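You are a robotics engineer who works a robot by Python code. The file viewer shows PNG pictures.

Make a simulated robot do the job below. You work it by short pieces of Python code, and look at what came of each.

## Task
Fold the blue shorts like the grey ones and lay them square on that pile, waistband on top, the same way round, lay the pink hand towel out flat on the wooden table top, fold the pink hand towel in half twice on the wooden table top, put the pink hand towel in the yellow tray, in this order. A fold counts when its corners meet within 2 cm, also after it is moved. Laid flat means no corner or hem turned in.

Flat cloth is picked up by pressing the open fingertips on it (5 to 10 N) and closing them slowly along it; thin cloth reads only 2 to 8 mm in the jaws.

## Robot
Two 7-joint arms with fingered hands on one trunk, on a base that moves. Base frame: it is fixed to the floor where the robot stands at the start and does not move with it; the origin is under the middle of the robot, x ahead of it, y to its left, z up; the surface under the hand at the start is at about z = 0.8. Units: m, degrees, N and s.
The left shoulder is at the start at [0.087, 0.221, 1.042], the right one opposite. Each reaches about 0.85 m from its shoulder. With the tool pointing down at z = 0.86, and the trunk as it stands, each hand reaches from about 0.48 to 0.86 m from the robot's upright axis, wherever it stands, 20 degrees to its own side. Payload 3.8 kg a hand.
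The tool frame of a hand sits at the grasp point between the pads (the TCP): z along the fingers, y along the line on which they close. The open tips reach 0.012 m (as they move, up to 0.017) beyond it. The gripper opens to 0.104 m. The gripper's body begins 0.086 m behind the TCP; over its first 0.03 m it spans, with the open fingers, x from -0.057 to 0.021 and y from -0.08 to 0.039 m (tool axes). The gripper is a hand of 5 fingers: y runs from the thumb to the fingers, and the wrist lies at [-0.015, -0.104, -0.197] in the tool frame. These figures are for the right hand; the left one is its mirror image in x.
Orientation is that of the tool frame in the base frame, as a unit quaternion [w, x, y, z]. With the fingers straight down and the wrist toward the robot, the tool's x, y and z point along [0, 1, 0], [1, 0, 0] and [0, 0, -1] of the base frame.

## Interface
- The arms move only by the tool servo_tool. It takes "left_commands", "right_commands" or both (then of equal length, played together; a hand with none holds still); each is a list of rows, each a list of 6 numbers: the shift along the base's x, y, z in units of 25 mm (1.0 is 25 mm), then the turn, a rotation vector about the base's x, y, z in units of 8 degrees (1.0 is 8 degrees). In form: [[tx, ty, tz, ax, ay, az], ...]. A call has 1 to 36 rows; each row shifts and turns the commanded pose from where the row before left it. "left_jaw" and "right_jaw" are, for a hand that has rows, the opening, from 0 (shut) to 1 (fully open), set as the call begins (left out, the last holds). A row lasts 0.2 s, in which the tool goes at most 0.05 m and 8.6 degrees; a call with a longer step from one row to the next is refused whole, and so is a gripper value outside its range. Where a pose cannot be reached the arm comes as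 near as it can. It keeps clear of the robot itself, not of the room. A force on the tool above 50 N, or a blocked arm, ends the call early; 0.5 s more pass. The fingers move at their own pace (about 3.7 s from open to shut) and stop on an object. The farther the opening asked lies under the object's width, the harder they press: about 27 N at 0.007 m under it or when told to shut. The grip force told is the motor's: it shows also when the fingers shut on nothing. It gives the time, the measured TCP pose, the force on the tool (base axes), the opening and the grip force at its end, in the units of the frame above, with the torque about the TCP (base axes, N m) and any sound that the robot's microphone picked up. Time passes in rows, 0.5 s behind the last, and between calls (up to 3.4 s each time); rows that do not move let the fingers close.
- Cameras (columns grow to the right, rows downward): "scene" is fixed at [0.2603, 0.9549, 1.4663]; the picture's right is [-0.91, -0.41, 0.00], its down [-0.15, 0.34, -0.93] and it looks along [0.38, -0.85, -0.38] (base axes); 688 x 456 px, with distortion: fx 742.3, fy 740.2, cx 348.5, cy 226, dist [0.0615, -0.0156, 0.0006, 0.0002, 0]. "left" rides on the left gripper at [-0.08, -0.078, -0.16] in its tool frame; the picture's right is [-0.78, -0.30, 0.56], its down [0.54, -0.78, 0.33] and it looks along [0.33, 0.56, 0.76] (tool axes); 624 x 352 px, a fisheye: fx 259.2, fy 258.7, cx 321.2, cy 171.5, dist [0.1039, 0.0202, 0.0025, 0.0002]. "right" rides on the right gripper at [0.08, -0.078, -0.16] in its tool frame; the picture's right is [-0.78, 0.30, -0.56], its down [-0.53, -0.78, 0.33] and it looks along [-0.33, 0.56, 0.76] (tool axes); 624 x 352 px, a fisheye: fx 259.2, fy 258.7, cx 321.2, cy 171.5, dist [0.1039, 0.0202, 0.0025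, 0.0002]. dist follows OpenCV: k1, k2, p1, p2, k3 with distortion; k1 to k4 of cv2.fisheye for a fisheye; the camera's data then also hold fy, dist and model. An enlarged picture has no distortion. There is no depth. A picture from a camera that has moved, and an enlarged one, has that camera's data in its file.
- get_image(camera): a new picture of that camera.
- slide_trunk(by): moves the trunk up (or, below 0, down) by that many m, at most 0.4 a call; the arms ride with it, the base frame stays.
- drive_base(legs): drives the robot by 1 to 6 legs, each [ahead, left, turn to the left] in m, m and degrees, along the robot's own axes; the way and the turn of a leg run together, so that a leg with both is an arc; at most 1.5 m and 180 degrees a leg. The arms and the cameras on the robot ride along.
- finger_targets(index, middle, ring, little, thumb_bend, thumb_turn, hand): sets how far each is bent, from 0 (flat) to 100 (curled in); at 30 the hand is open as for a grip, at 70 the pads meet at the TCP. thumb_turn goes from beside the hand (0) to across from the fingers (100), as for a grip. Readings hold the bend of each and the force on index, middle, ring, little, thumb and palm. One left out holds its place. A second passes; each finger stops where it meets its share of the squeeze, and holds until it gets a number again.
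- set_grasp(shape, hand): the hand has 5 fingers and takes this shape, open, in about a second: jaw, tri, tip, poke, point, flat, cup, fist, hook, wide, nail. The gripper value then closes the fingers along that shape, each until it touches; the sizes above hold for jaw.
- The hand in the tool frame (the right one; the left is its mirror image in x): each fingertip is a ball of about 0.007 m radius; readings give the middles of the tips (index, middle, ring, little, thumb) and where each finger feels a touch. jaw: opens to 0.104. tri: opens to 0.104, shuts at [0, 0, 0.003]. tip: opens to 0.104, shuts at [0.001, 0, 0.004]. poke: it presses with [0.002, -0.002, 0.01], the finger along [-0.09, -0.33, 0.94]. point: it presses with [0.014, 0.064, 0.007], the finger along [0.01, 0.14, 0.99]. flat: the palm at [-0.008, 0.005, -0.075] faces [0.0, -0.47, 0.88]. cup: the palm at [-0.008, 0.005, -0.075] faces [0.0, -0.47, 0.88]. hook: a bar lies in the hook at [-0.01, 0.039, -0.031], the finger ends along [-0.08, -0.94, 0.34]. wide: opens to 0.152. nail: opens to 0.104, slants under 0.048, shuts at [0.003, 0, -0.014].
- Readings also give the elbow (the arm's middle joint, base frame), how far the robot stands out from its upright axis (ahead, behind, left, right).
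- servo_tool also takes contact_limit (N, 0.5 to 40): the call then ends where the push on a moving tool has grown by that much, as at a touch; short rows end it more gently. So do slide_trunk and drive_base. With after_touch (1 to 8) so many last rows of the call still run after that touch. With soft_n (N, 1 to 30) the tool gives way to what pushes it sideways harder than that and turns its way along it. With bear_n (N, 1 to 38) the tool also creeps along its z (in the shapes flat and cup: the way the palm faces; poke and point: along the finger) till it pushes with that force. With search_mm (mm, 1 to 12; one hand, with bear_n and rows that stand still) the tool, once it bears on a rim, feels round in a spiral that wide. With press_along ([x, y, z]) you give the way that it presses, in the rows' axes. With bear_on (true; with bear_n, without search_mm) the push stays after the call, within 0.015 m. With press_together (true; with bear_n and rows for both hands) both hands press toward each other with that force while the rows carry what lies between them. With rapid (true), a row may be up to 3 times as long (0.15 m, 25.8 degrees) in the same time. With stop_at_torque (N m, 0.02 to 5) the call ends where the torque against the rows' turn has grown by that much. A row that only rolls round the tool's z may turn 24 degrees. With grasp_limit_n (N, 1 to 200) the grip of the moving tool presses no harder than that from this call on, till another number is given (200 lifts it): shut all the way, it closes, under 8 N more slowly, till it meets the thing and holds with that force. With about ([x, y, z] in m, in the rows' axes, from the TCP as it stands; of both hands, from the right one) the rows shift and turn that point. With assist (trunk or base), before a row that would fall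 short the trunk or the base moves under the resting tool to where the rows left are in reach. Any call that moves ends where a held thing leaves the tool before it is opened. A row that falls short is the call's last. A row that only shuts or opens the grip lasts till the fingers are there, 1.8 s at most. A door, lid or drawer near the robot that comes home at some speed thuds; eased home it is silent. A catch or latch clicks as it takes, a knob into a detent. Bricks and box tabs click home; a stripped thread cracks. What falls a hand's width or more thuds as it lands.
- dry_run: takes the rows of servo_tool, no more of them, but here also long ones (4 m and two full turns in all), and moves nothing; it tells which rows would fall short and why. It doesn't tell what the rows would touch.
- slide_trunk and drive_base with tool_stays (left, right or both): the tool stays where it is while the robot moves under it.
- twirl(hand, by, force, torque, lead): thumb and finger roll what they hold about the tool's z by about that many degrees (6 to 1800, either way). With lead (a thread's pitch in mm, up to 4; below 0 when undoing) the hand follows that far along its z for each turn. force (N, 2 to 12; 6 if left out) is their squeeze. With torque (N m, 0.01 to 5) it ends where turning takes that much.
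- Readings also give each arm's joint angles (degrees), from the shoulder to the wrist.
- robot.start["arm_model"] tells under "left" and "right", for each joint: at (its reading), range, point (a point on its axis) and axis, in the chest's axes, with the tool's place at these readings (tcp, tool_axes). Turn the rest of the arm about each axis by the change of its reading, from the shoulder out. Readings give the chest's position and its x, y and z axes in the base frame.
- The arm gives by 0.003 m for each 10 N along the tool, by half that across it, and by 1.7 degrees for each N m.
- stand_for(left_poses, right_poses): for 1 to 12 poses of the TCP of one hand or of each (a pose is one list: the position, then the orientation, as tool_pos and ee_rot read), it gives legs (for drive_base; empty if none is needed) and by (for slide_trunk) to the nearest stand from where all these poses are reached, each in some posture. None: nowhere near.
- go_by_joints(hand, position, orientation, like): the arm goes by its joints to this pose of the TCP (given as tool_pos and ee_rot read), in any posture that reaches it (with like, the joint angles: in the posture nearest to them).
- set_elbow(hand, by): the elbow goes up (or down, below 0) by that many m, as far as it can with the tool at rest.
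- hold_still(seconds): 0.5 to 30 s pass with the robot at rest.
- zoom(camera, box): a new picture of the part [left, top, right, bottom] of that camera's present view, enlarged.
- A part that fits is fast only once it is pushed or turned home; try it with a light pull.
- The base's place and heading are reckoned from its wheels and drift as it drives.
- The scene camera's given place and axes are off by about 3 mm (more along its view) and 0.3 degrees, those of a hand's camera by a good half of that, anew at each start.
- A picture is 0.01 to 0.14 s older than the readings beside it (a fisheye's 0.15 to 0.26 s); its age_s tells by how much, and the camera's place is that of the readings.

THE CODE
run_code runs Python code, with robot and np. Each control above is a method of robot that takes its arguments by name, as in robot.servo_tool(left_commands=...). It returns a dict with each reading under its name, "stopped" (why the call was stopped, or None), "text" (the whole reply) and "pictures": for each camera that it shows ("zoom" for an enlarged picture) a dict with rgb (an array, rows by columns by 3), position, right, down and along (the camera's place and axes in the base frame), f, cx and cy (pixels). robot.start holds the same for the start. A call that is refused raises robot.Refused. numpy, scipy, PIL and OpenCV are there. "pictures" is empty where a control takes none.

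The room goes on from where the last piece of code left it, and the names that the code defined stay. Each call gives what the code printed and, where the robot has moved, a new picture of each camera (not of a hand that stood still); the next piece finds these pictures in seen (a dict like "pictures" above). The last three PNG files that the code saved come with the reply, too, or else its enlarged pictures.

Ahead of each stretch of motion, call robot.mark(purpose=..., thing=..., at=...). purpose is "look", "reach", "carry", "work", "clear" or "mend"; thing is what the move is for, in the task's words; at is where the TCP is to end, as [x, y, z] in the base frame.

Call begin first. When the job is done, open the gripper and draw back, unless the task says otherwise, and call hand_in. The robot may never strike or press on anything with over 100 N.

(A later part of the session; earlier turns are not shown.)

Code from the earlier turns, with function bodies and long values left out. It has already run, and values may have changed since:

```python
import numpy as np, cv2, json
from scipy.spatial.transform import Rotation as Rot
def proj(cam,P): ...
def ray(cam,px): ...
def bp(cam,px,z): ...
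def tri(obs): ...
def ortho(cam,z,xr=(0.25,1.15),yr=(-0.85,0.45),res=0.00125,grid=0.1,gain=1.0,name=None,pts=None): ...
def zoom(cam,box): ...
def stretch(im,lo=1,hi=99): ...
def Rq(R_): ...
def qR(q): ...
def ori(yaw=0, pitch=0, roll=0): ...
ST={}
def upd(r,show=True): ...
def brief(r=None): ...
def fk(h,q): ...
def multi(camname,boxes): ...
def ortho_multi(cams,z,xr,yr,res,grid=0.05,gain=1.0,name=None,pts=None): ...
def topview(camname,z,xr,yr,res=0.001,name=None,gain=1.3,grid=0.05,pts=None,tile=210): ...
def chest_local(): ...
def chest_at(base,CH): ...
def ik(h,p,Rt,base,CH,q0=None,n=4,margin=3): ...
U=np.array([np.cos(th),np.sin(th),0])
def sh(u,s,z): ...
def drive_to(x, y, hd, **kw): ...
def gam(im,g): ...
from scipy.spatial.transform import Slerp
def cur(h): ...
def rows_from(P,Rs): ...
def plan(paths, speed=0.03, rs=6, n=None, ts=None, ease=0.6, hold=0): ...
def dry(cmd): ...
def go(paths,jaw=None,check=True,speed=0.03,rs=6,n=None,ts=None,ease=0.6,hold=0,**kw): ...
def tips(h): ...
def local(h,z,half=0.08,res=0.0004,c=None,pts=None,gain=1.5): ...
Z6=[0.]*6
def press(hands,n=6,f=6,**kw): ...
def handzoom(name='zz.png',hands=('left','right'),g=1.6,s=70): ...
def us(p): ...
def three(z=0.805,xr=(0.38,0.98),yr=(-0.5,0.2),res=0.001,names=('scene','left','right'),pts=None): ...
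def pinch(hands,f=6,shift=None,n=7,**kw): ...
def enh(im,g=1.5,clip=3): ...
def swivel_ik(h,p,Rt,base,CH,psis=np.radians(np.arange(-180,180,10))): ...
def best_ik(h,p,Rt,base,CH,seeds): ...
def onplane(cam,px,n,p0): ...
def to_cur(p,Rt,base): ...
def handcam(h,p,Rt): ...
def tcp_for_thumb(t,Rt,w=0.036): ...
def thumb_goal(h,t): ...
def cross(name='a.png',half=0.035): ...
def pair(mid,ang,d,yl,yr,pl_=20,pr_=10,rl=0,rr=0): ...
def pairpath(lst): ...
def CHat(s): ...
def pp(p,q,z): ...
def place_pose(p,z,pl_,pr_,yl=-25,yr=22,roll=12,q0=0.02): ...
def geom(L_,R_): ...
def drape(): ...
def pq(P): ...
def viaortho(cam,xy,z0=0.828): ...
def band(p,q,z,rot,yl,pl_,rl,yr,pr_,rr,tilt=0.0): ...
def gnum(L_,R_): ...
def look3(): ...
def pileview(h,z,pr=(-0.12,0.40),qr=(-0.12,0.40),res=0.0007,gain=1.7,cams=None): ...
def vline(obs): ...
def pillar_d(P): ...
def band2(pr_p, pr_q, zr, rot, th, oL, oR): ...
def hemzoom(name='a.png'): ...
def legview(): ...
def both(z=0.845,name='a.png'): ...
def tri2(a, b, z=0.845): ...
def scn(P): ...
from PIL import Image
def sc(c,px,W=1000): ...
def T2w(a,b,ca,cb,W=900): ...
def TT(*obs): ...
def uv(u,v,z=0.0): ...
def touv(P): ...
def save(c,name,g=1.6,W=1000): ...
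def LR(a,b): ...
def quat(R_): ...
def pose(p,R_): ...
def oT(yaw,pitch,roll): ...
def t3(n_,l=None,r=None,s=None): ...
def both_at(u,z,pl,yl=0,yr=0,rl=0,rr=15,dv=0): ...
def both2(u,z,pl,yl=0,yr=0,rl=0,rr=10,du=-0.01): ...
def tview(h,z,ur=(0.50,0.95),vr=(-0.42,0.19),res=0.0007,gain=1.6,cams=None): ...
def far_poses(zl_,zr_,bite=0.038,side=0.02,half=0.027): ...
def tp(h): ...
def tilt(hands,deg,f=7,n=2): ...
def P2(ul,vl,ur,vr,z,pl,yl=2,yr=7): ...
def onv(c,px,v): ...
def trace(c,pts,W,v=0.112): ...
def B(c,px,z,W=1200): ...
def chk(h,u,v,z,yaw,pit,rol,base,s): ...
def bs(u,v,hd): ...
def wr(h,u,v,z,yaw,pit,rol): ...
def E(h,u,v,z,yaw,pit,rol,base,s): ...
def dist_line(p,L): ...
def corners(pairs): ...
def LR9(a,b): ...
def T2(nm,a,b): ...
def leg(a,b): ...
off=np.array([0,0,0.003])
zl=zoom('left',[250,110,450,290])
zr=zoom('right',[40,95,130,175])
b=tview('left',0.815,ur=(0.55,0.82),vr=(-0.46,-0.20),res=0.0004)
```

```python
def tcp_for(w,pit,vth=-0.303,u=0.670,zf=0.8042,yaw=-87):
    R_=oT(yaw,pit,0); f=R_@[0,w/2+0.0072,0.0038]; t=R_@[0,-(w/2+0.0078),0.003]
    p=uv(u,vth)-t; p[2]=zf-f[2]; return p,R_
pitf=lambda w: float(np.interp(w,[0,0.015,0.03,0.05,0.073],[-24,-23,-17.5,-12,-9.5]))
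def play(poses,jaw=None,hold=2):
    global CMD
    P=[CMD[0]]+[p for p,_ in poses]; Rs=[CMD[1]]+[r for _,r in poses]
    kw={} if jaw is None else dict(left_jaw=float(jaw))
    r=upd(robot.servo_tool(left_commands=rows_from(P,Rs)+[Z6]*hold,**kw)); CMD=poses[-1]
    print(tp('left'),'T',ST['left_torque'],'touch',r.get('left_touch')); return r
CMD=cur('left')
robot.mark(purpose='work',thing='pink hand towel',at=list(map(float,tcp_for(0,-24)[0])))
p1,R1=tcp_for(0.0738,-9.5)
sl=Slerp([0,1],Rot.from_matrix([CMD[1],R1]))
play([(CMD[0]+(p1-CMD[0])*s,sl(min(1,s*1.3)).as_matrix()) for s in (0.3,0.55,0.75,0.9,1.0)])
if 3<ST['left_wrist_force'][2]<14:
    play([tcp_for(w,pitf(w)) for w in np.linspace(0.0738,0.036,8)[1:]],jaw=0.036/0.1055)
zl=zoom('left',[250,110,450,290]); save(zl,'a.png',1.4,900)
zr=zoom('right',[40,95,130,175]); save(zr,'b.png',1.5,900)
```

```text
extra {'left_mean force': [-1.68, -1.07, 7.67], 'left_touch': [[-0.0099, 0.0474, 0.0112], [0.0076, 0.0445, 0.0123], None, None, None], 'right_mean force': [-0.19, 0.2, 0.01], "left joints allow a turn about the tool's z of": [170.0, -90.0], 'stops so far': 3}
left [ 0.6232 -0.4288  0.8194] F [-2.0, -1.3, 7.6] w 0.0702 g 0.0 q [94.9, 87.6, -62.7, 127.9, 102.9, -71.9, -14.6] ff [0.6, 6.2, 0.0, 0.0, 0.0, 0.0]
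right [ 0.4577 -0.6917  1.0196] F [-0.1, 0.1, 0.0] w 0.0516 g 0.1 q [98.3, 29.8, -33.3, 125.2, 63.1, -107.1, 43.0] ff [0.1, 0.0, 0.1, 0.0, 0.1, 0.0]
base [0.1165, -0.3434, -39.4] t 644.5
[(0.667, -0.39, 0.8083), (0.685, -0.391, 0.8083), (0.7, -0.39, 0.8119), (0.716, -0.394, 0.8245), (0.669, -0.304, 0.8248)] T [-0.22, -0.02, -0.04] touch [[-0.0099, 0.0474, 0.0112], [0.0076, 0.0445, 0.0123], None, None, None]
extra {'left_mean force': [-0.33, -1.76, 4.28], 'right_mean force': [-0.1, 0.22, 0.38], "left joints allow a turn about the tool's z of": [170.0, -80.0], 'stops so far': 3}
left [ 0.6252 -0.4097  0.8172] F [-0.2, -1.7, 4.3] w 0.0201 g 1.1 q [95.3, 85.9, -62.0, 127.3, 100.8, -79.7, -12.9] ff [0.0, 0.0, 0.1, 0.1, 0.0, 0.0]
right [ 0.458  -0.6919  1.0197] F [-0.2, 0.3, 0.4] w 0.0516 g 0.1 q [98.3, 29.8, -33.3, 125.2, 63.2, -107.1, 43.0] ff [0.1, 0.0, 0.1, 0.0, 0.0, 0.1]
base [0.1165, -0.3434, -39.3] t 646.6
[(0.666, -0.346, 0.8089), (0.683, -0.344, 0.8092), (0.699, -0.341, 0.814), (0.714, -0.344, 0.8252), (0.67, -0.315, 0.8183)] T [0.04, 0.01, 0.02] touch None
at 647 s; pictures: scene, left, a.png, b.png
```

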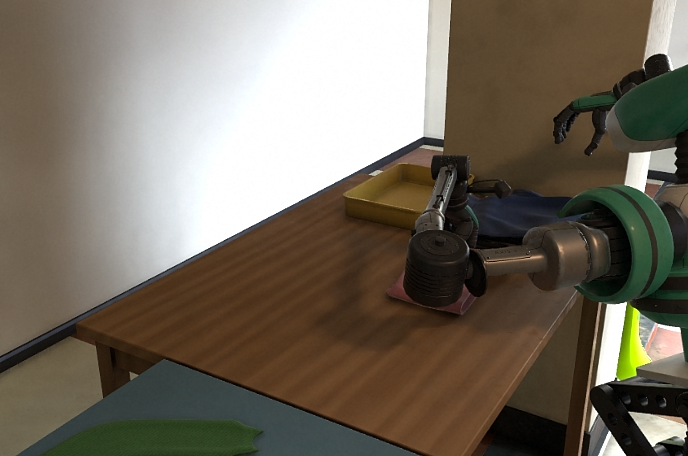

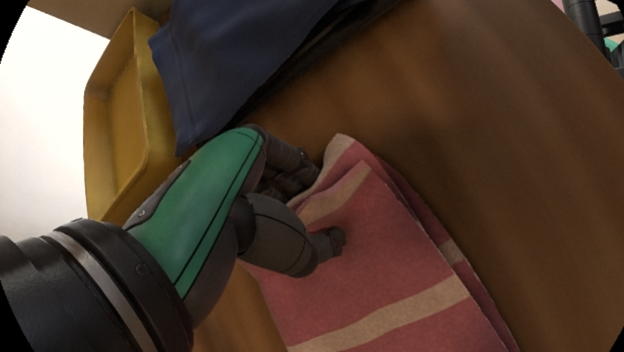

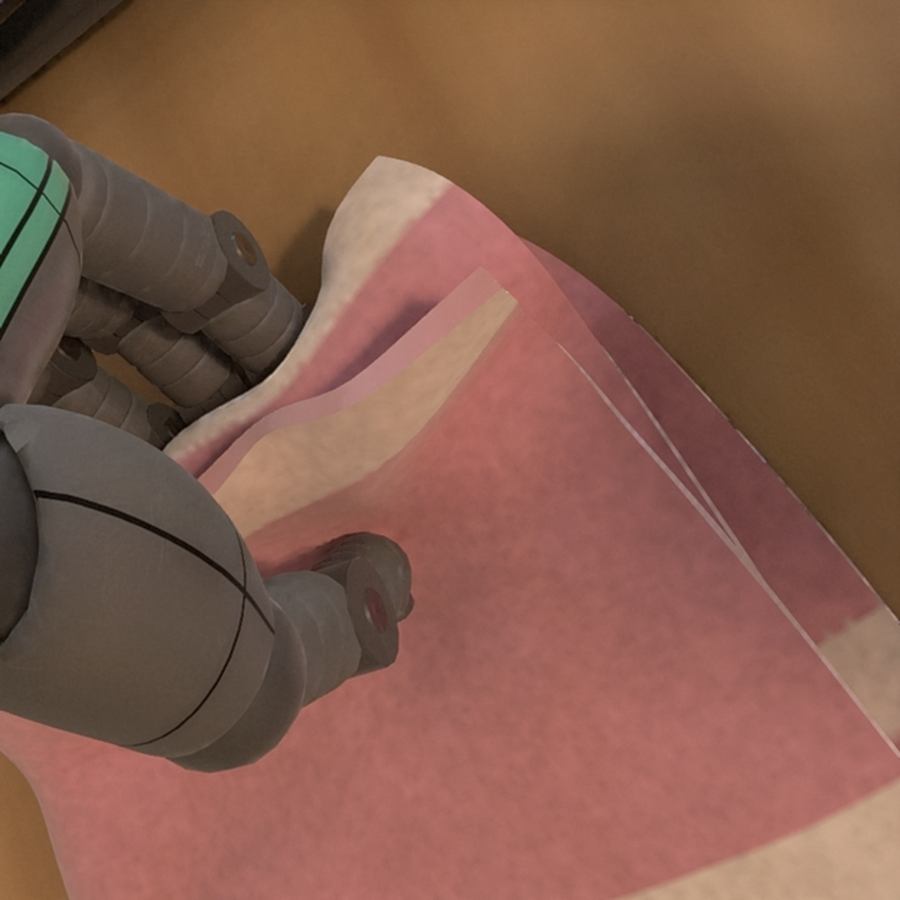

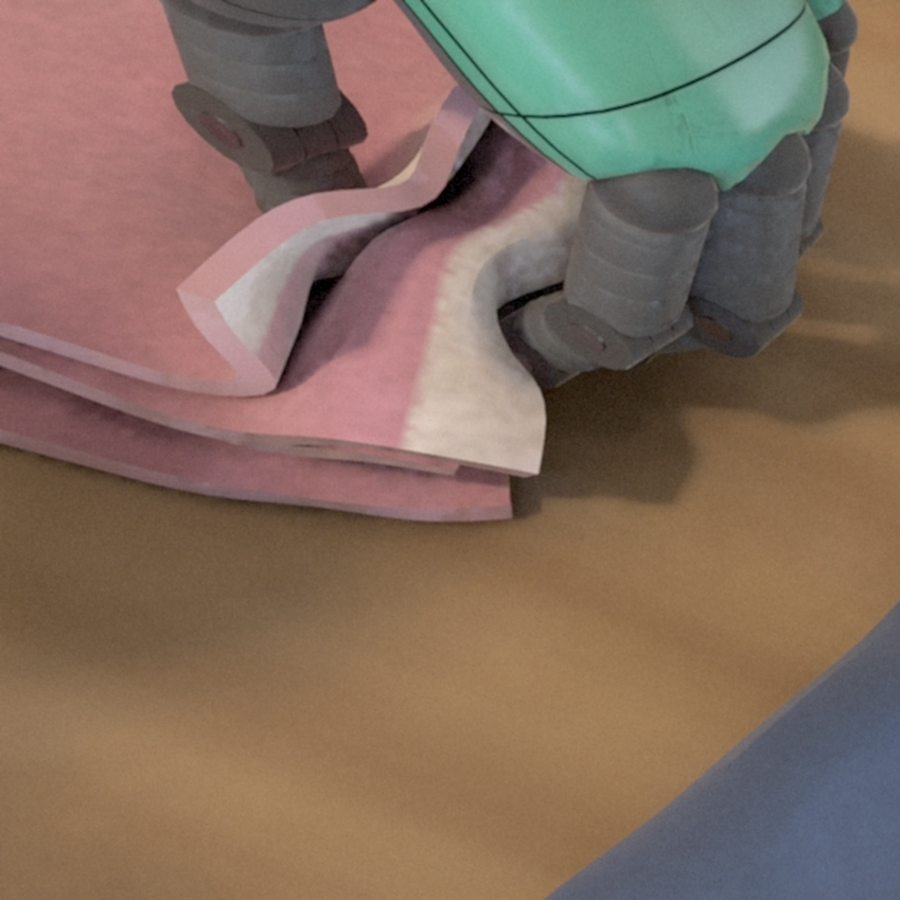

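```python
play([tcp_for(w,p,vth=v,zf=z) for w,p,v,z in[(0.02,-19,-0.314,0.8040),(0.014,-22,-0.314,0.8038),(0.008,-24,-0.314,0.8038),(0.002,-25,-0.314,0.8040),(0.0,-25,-0.314,0.8042)]],jaw=0.0,hold=4)
zr=zoom('right',[40,95,130,175]); save(zr,'c.png',1.5,900)
robot.mark(purpose='carry',thing='pink hand towel',at=list(map(float,uv(0.885,-0.695,0.84))))
p0,R0_=CMD
play([(p0+uv(0,0.006,0.038)*s,oT(-87,-25+5*s,0)) for s in (0.1,0.25,0.45,0.65,0.85,1.0)],hold=1)
zl=zoom('left',[250,110,450,290]); save(zl,'a.png',1.4,900)
zr=zoom('right',[30,80,130,170]); save(zr,'b.png',1.5,900)
```

```text
extra {'left_mean force': [0.42, -3.69, 11.08], 'left_touch': [[-0.0033, 0.0116, 0.0123], None, None, None, None], 'right_mean force': [-0.19, 0.19, 0.3], "left joints allow a turn about the tool's z of": [160.0, -70.0], 'stops so far': 3}
left [ 0.6255 -0.405   0.8156] F [-0.3, -3.7, 10.8] w 0.006 g 27.1 q [96.4, 79.2, -62.4, 125.0, 96.9, -90.1, -8.8] ff [4.9, 0.0, 0.1, 0.1, 0.1, 0.1]
right [ 0.4575 -0.6921  1.0196] F [-0.2, 0.3, 0.2] w 0.0516 g 0.0 q [98.3, 29.8, -33.3, 125.2, 63.2, -107.1, 43.0] ff [0.0, 0.0, 0.0, 0.1, 0.1, 0.0]
base [0.1165, -0.3434, -39.4] t 649.1
[(0.663, -0.333, 0.807), (0.682, -0.332, 0.8066), (0.699, -0.329, 0.8118), (0.714, -0.334, 0.8238), (0.669, -0.315, 0.8187)] T [-0.12, -0.02, 0.03] touch [[-0.0033, 0.0116, 0.0123], None, None, None, None]
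extra {"left joints allow a turn about the tool's z of": [160.0, -80.0], 'stops so far': 3}
left [ 0.6261 -0.3961  0.8493] F [-0.2, 0.2, -0.3] w 0.003 g 27.3 q [98.3, 83.1, -58.4, 125.3, 102.7, -89.9, -10.7] ff [0.0, 0.0, 0.0, 0.1, 0.1, 0.0]
right [ 0.4584 -0.6916  1.0197] F [-0.2, 0.1, 0.4] w 0.0516 g 0.1 q [98.4, 29.8, -33.2, 125.2, 63.2, -107.1, 43.0] ff [0.0, 0.0, 0.1, 0.0, 0.0, 0.1]
base [0.1165, -0.3434, -39.3] t 650.9
[(0.668, -0.325, 0.8419), (0.682, -0.322, 0.8425), (0.698, -0.318, 0.8477), (0.714, -0.322, 0.8588), (0.669, -0.307, 0.8502)] T [-0.06, 0.01, -0.02] touch None
at 651 s; pictures: scene, left, c.png, a.png, b.png
```

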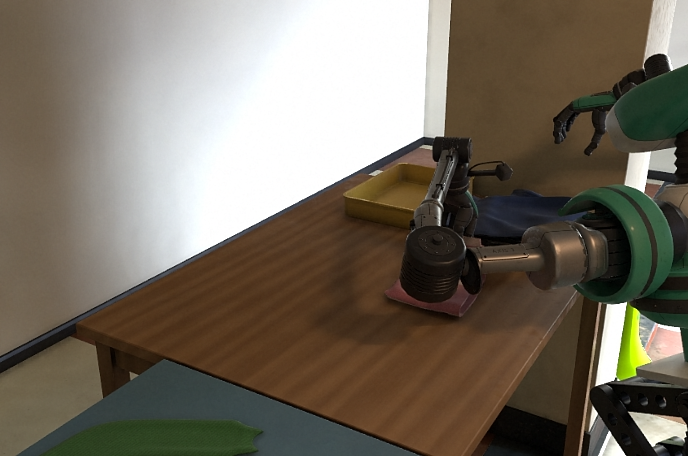

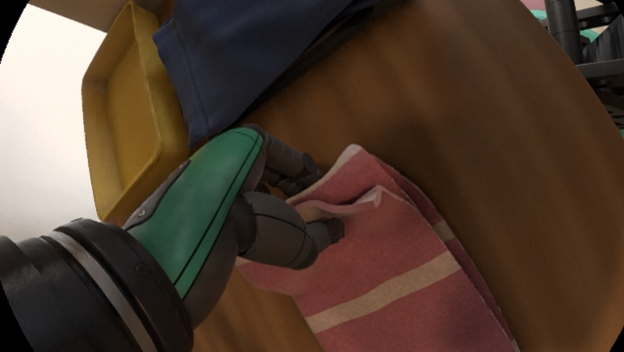

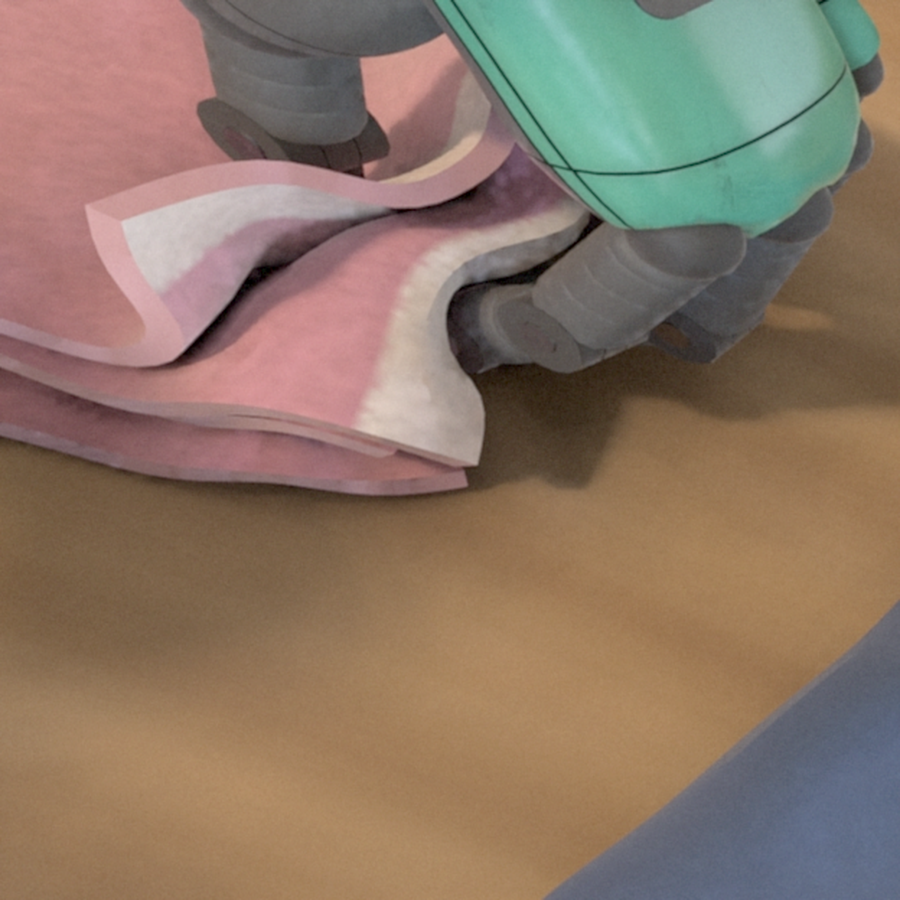

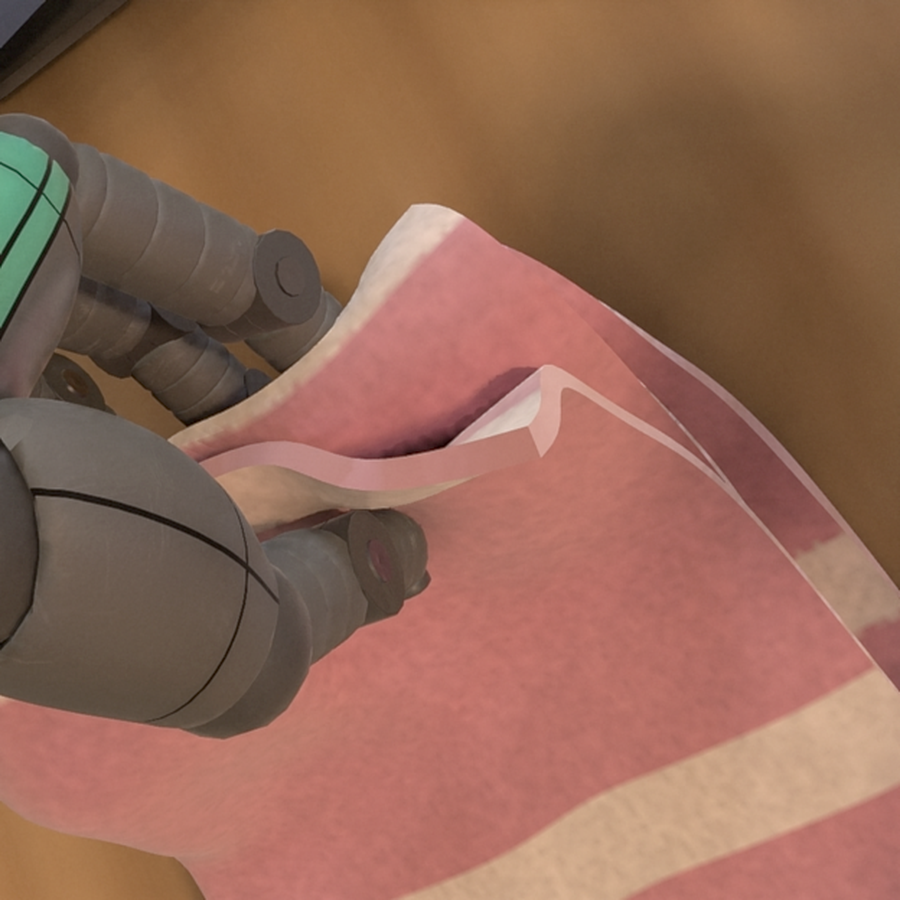

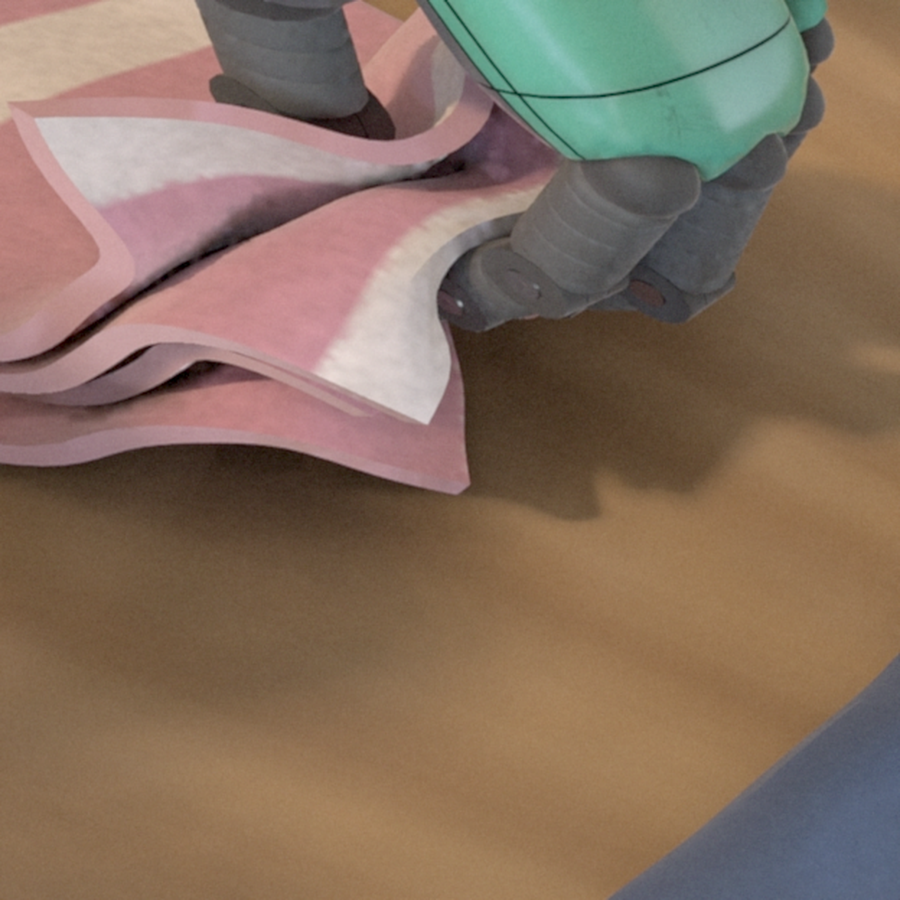

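```python
pa=dict(left=[(uv(0.675,-0.275,0.93),oT(-87,-12,0)),(uv(0.70,-0.255,1.04),oT(-87,-2,0)),(uv(0.77,-0.30,1.11),oT(-88,6,2))])
t=robot.dry_run(**plan(pa,speed=0.018))['text']; print(t)
if 'every row is in reach' in t:
    go(pa,speed=0.018)
    zl=zoom('left',[250,110,450,290]); save(zl,'a.png',1.4,900)
    save(robot.get_image(camera='right')['pictures']['right'],'b.png',1.5,1100)
    zs=zoom('scene',[320,80,520,300]); save(zs,'c.png',1.4,1000)
```

```text
every row is in reach
left fingertips at the last pose, as now bent (base frame): [[0.718, -0.405, 1.106], [0.737, -0.403, 1.107], [0.755, -0.399, 1.111], [0.769, -0.401, 1.124], [0.725, -0.386, 1.107]]
extra {"left joints allow a turn about the tool's z of": [30.0, -110.0], 'stops so far': 3}
left [ 0.727  -0.3933  1.1097] F [-0.2, 0.1, -0.8] w 0.0 g 27.3 q [122.6, 63.7, -44.1, 79.0, 110.3, -107.9, -24.9] ff [0.0, 0.0, 0.0, 0.2, 0.0, 0.1]
right [ 0.4586 -0.6917  1.0194] F [-0.1, -0.1, 0.4] w 0.0516 g 0.1 q [98.1, 30.1, -33.5, 125.3, 63.2, -106.7, 43.1] ff [0.0, 0.1, 0.1, 0.1, 0.1, 0.1]
base [0.1165, -0.3434, -39.3] t 657.7
left err [-0.     -0.0004 -0.0003] elbow [0.6111, -0.1369, 1.025]
at 659 s; pictures: scene, left, a.png, b.png, c.png
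```

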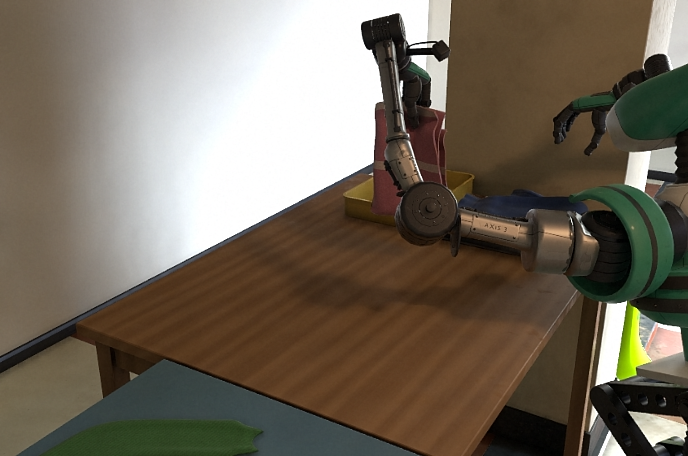

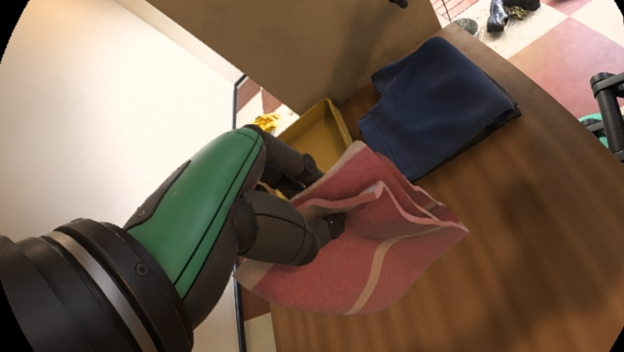

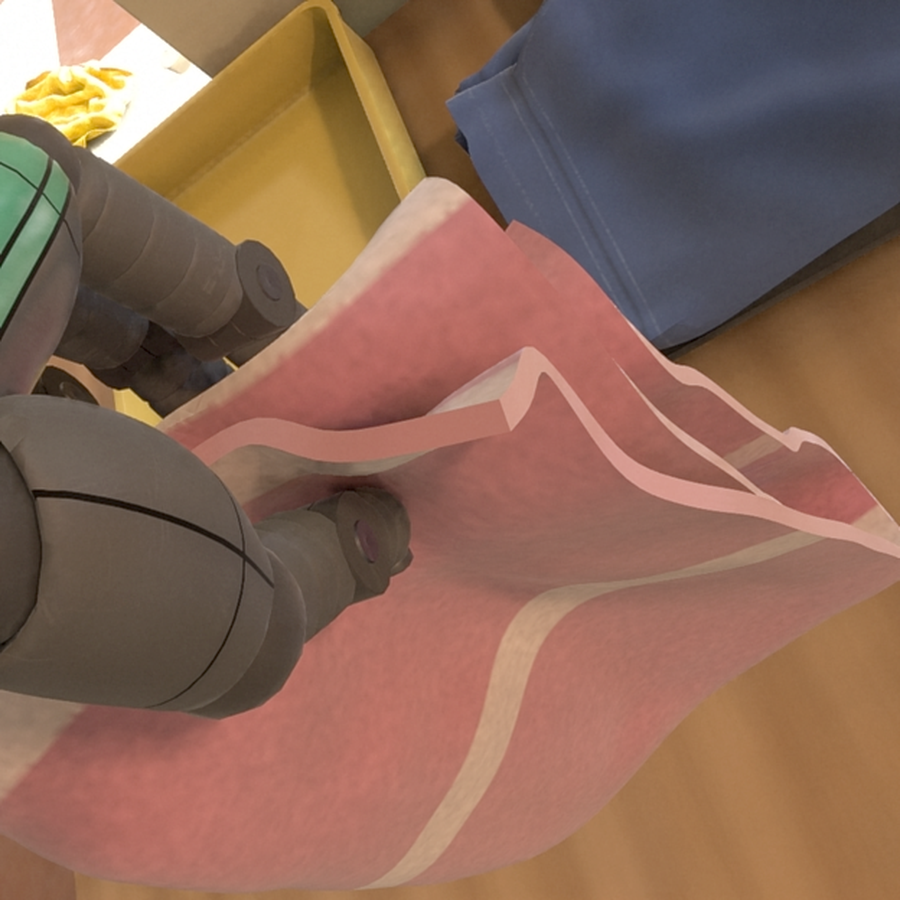

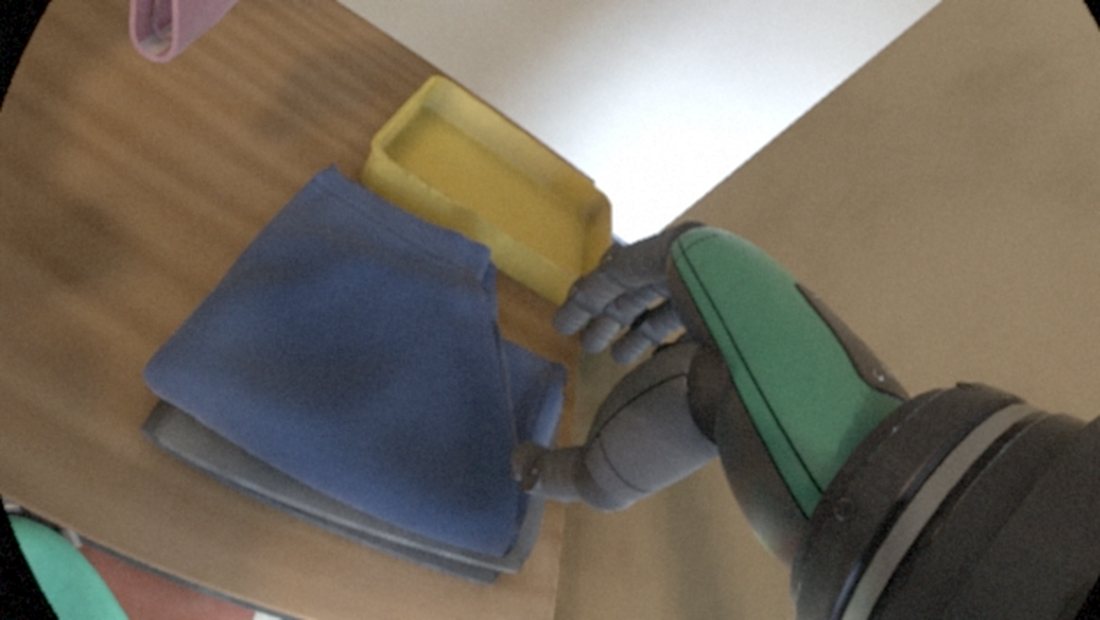

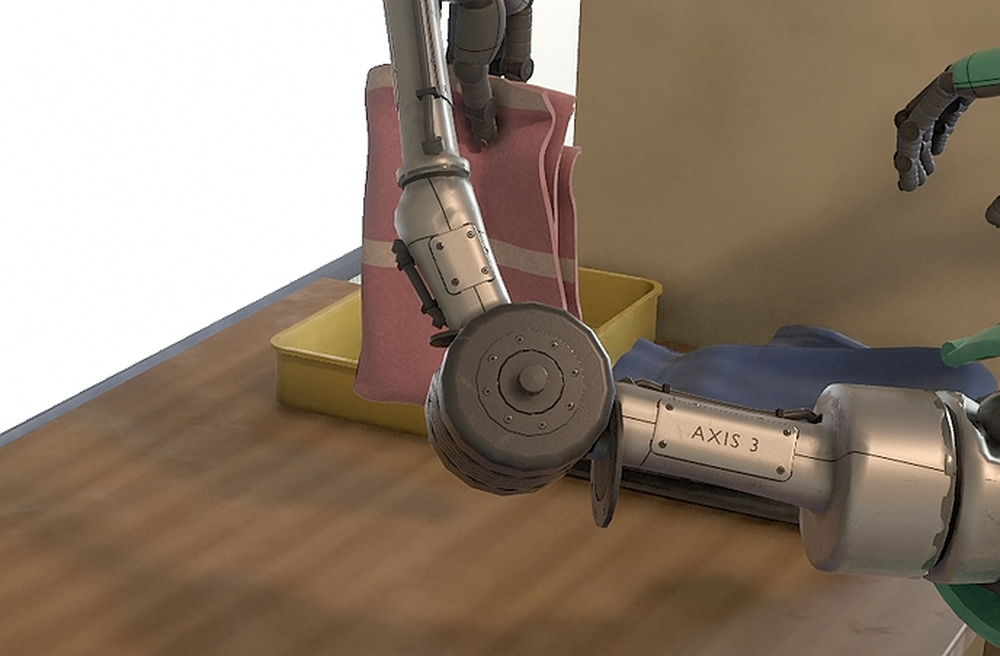

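```python
lf=robot.get_image(camera='left')['pictures']['left']; rf=robot.get_image(camera='right')['pictures']['right']
P,res=tri([(lf,(468,232)),(rf,sc(rf,(158,60),1100))]); print('near bottom',touv(P),P[2],res)
P=onv(zs,sc(zs,(358,395),1000),-0.29); print('far bottom',touv(P),P[2])
P=onv(zs,sc(zs,(370,68),1000),-0.30); print('far top',touv(P),P[2])
for px in[(315,3),(420,178),(130,160)]: print('rim(left cam)',B(zl,px,0.86,900))
a=tview('right',0.86,ur=(0.72,1.08),vr=(-0.82,-0.40),res=0.0006); b=tview('left',0.86,ur=(0.72,1.08),vr=(-0.82,-0.40),res=0.0006)
Image.fromarray(np.hstack([b,a])).save('t.png')
```

```text
near bottom [ 0.703 -0.309] 0.905435866083494 [np.float64(0.012149347068520494), np.float64(0.012149347068520461)]
far bottom [ 0.845 -0.29 ] 0.9059863117913078
far top [ 0.845 -0.3  ] 1.1362675762500085
rim(left cam) (array([ 0.734, -0.897,  0.86 ]), array([ 0.839, -0.8  ]))
rim(left cam) (array([ 0.735, -0.705,  0.86 ]), array([ 0.816, -0.609]))
rim(left cam) (array([ 0.908, -0.914,  0.86 ]), array([ 1.014, -0.795]))
at 662 s; pictures: t.png
```

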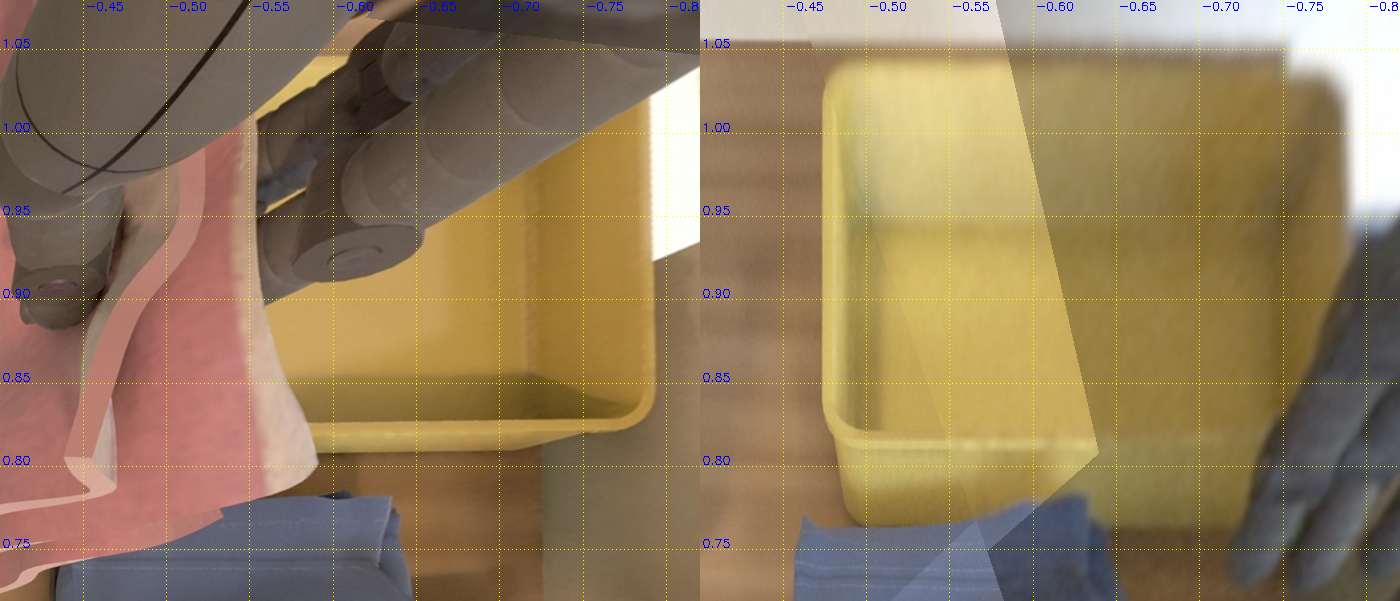

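```python
pa=dict(left=[(uv(0.86,-0.42,1.105),oT(-89,14,4)),(uv(0.905,-0.52,1.08),oT(-90,20,7)),(uv(0.908,-0.535,1.02),oT(-90,16,7)),(uv(0.908,-0.562,0.975),oT(-90,13,7)),(uv(0.908,-0.60,0.925),oT(-90,10,7))])
pb=dict(left=pa['left']+[(uv(0.908,-0.645,0.875),oT(-89,7,8)),(uv(0.908,-0.687,0.835),oT(-88,5,10))])
t=robot.dry_run(**plan(pa,speed=0.016))['text']; print(t)
t2=robot.dry_run(**plan(pb,speed=0.02))['text']; print(t2)
print(pillar_d(uv(0.908,-0.76)))
```

```text
every row is in reach
left fingertips at the last pose, as now bent (base frame): [[0.816, -0.72, 0.92], [0.837, -0.718, 0.923], [0.854, -0.712, 0.928], [0.867, -0.713, 0.943], [0.825, -0.702, 0.922]]
left hand would fall short: row 30, 31, 32, 33 (row 30: the arm is stretched; short by 0.007 m and 0.0 degrees; the last pose is in reach with the trunk moved by -0.05 m; with assist the robot looks for a place from which the rows are in reach)
left fingertips at the last pose, as now bent (base frame): [[0.806, -0.807, 0.828], [0.827, -0.804, 0.832], [0.844, -0.798, 0.839], [0.856, -0.8, 0.854], [0.814, -0.789, 0.832]]
0.04399978392912696
at 663 s; pictures: scene
```

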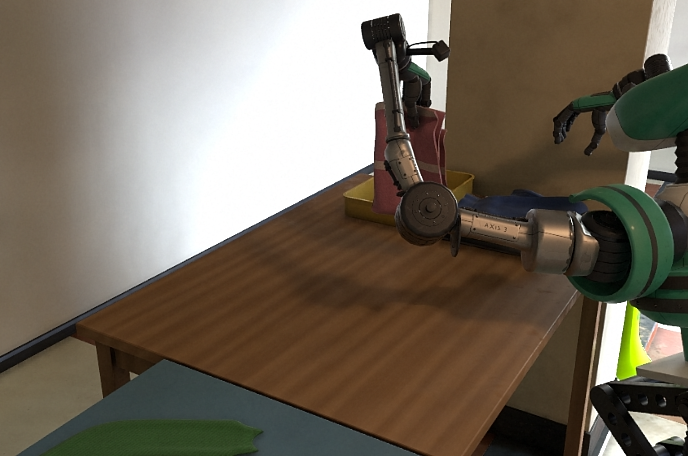

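```python
def mk(u,fin):
    return dict(left=[(uv(0.86,-0.42,1.105),oT(-89,14,4)),(uv(u,-0.52,1.08),oT(-90,20,7)),(uv(u,-0.535,1.02),oT(-90,16,7)),(uv(u,-0.562,0.975),oT(-90,13,8)),(uv(u,-0.60,0.925),oT(-90,12,9)),(uv(u,-0.645,0.875),oT(-89,10,10)),(uv(u,-0.687,0.835),oT(*fin))])
for u,fin in[(0.902,(-88,8,12)),(0.902,(-87,10,13)),(0.902,(-86,12,15)),(0.905,(-86,12,16))]:
    print(u,fin,robot.dry_run(**plan(mk(u,fin),speed=0.02))['text'].split('\n')[0])
```

```text
0.902 (-88, 8, 12) every row is in reach
0.902 (-87, 10, 13) every row is in reach
0.902 (-86, 12, 15) every row is in reach
0.905 (-86, 12, 16) every row is in reach
at 663 s; pictures: scene
```

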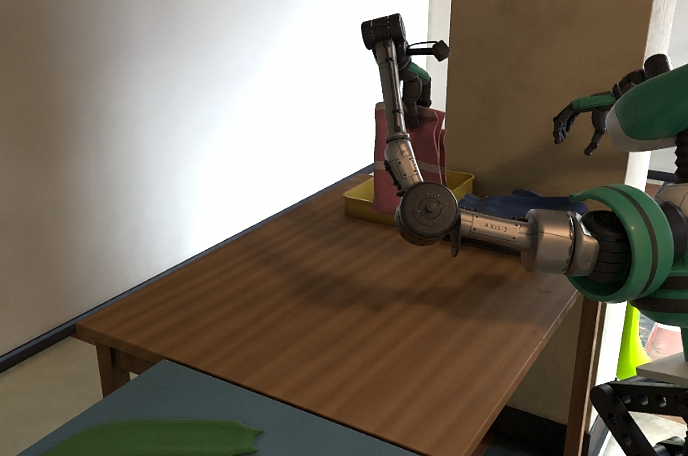

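```python
pa=dict(left=[(uv(0.86,-0.42,1.105),oT(-89,14,4)),(uv(0.902,-0.52,1.085),oT(-90,20,7)),(uv(0.903,-0.535,1.03),oT(-90,16,7))])
go(pa,speed=0.016)
zr=zoom('right',[170,0,370,180]); save(zr,'b.png',1.5,900)
zs=zoom('scene',[320,90,500,240]); save(zs,'c.png',1.4,1000)
```

```text
extra {"left joints allow a turn about the tool's z of": [10.0, -140.0], 'stops so far': 3}
left [ 0.8308 -0.642   1.0296] F [0.1, 0.0, -0.6] w 0.0 g 27.0 q [118.8, 32.4, -53.4, 45.2, 97.6, -80.2, -44.8] ff [0.0, 0.0, 0.0, 0.0, 0.0, 0.0]
right [ 0.4586 -0.6915  1.0195] F [-0.1, 0.1, 0.3] w 0.0516 g 0.1 q [98.5, 30.0, -33.4, 125.2, 63.3, -106.9, 43.1] ff [0.0, 0.1, 0.0, 0.0, 0.1, 0.0]
base [0.1165, -0.3434, -39.3] t 667.9
left err [ 0.0009  0.0005 -0.0004] elbow [0.6251, -0.2987, 1.0249]
at 668 s; pictures: scene, left, b.png, c.png
```

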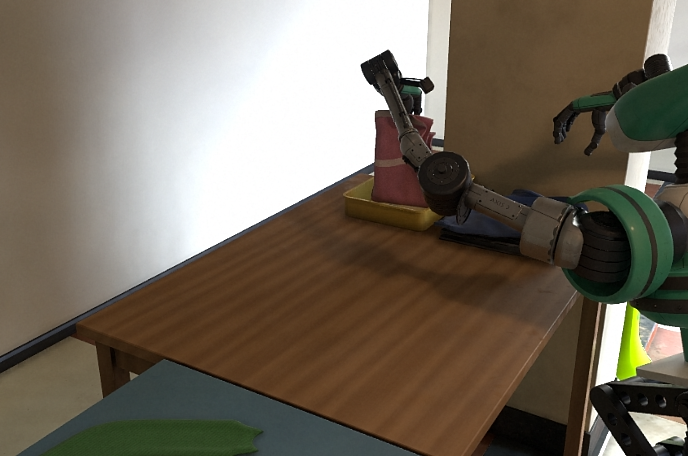

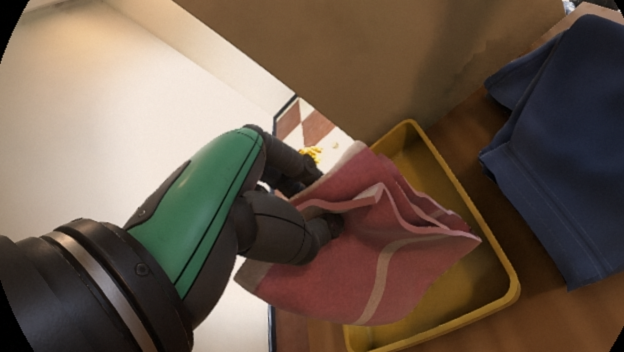

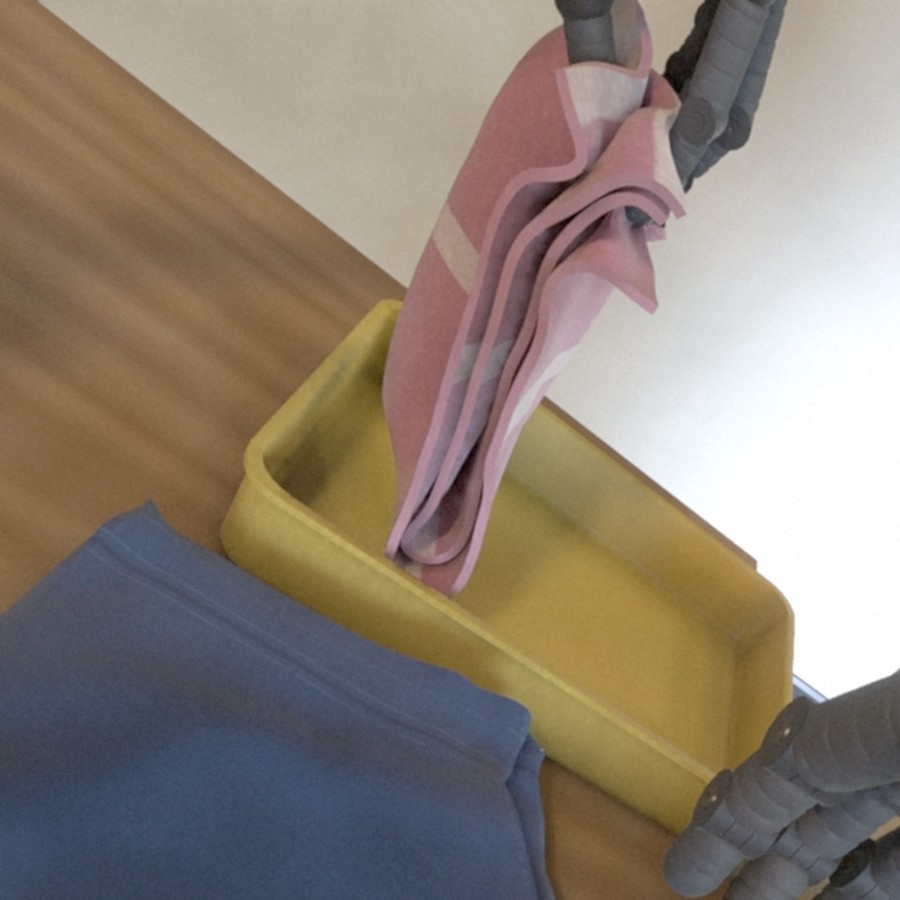

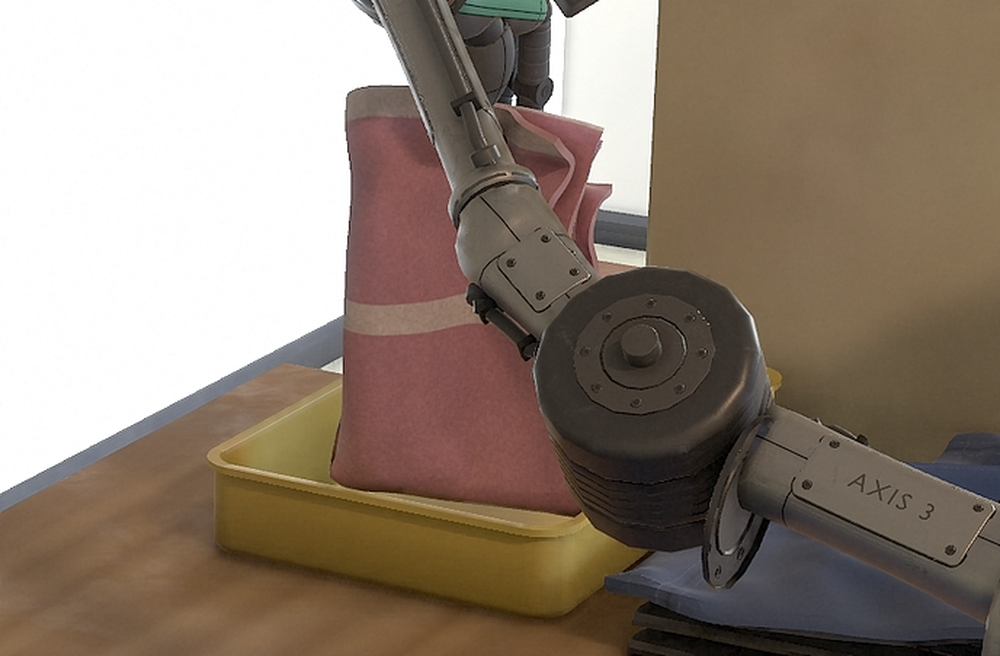

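```python
def onu(c,px,u):
    o=np.array(c['position']); d=bp(c,px,0.8)-o; t=(u-o@U)/(d@U); P=o+t*d; return touv(P),round(P[2],3)
for px in[(388,555),(455,595),(430,560)]: print(px,onu(zr,sc(zr,px,900),0.845))
print('far left bulge',onu(zr,sc(zr,(384,400),900),0.97))
for px in[(335,480),(570,515)]:
    P=onv(zs,sc(zs,px,1000),-0.54); print(touv(P),P[2])
for px in [(655,308),(683,213),(558,70),(662,232)]: print('corner',onu(zr,sc(zr,px,900),0.85))
b=tview('left',0.86,ur=(0.75,1.08),vr=(-0.82,-0.42),res=0.0006); Image.fromarray(b).save('t.png')
```

```text
(388, 555) (array([ 0.845, -0.546]), np.float64(0.844))
(455, 595) (array([ 0.845, -0.582]), np.float64(0.846))
(430, 560) (array([ 0.845, -0.563]), np.float64(0.856))
far left bulge (array([ 0.97 , -0.503]), np.float64(0.839))
[ 0.984 -0.54 ] 0.8294804916303173
[ 0.837 -0.54 ] 0.8368858782076047
corner (array([ 0.85 , -0.581]), np.float64(1.016))
corner (array([ 0.85, -0.57]), np.float64(1.049))
corner (array([ 0.85, -0.51]), np.float64(1.056))
corner (array([ 0.85 , -0.567]), np.float64(1.039))
at 669 s; pictures: t.png
```

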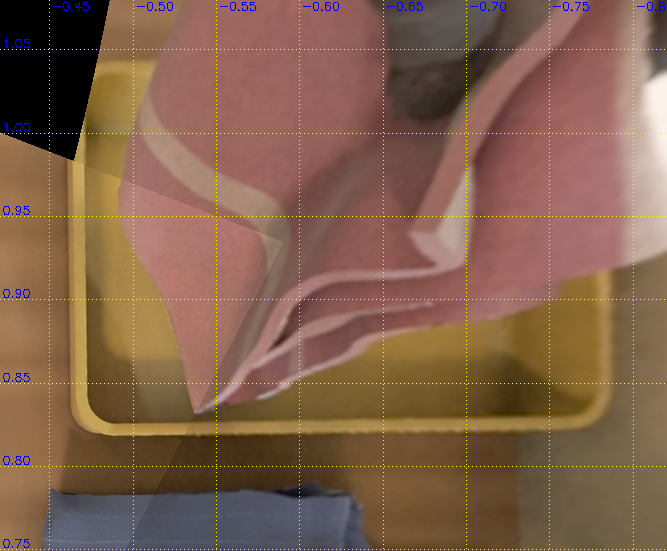

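```python
pa=dict(left=[(uv(0.907,-0.520,1.012),oT(-96,15,7)),(uv(0.908,-0.548,0.975),oT(-95,13,7)),(uv(0.907,-0.592,0.925),oT(-92,11,8)),(uv(0.904,-0.64,0.878),oT(-90,9,10))])
t=robot.dry_run(**plan(pa,speed=0.012))['text']; print(t)
if 'every row is in reach' in t:
    go(pa,speed=0.012)
    zr=zoom('right',[190,20,370,180]); save(zr,'b.png',1.5,900)
    zs=zoom('scene',[320,110,500,240]); save(zs,'c.png',1.4,1000)
    b=tview('left',0.82,ur=(0.75,1.08),vr=(-0.82,-0.42),res=0.0006); Image.fromarray(b).save('t.png')
```

```text
every row is in reach
left fingertips at the last pose, as now bent (base frame): [[0.807, -0.76, 0.872], [0.828, -0.758, 0.876], [0.845, -0.752, 0.882], [0.857, -0.753, 0.898], [0.815, -0.742, 0.875]]
extra {"left joints allow a turn about the tool's z of": [10.0, -120.0], 'stops so far': 3}
left [ 0.8173 -0.7474  0.8779] F [-0.1, 0.2, 0.0] w 0.0 g 26.9 q [108.4, 19.0, -57.9, 38.9, 87.5, -66.4, -46.7] ff [0.1, 0.0, 0.0, 0.1, 0.0, 0.0]
right [ 0.4586 -0.6914  1.0195] F [-0.1, 0.2, 0.3] w 0.0516 g 0.0 q [98.5, 30.0, -33.4, 125.2, 63.3, -106.9, 43.1] ff [0.0, 0.0, 0.1, 0.0, 0.0, 0.0]
base [0.1165, -0.3434, -39.3] t 673.4
left err [-0.0007 -0.0006 -0.0001] elbow [0.607, -0.369, 0.975]
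at 673 s; pictures: scene, left, b.png, c.png, t.png
```

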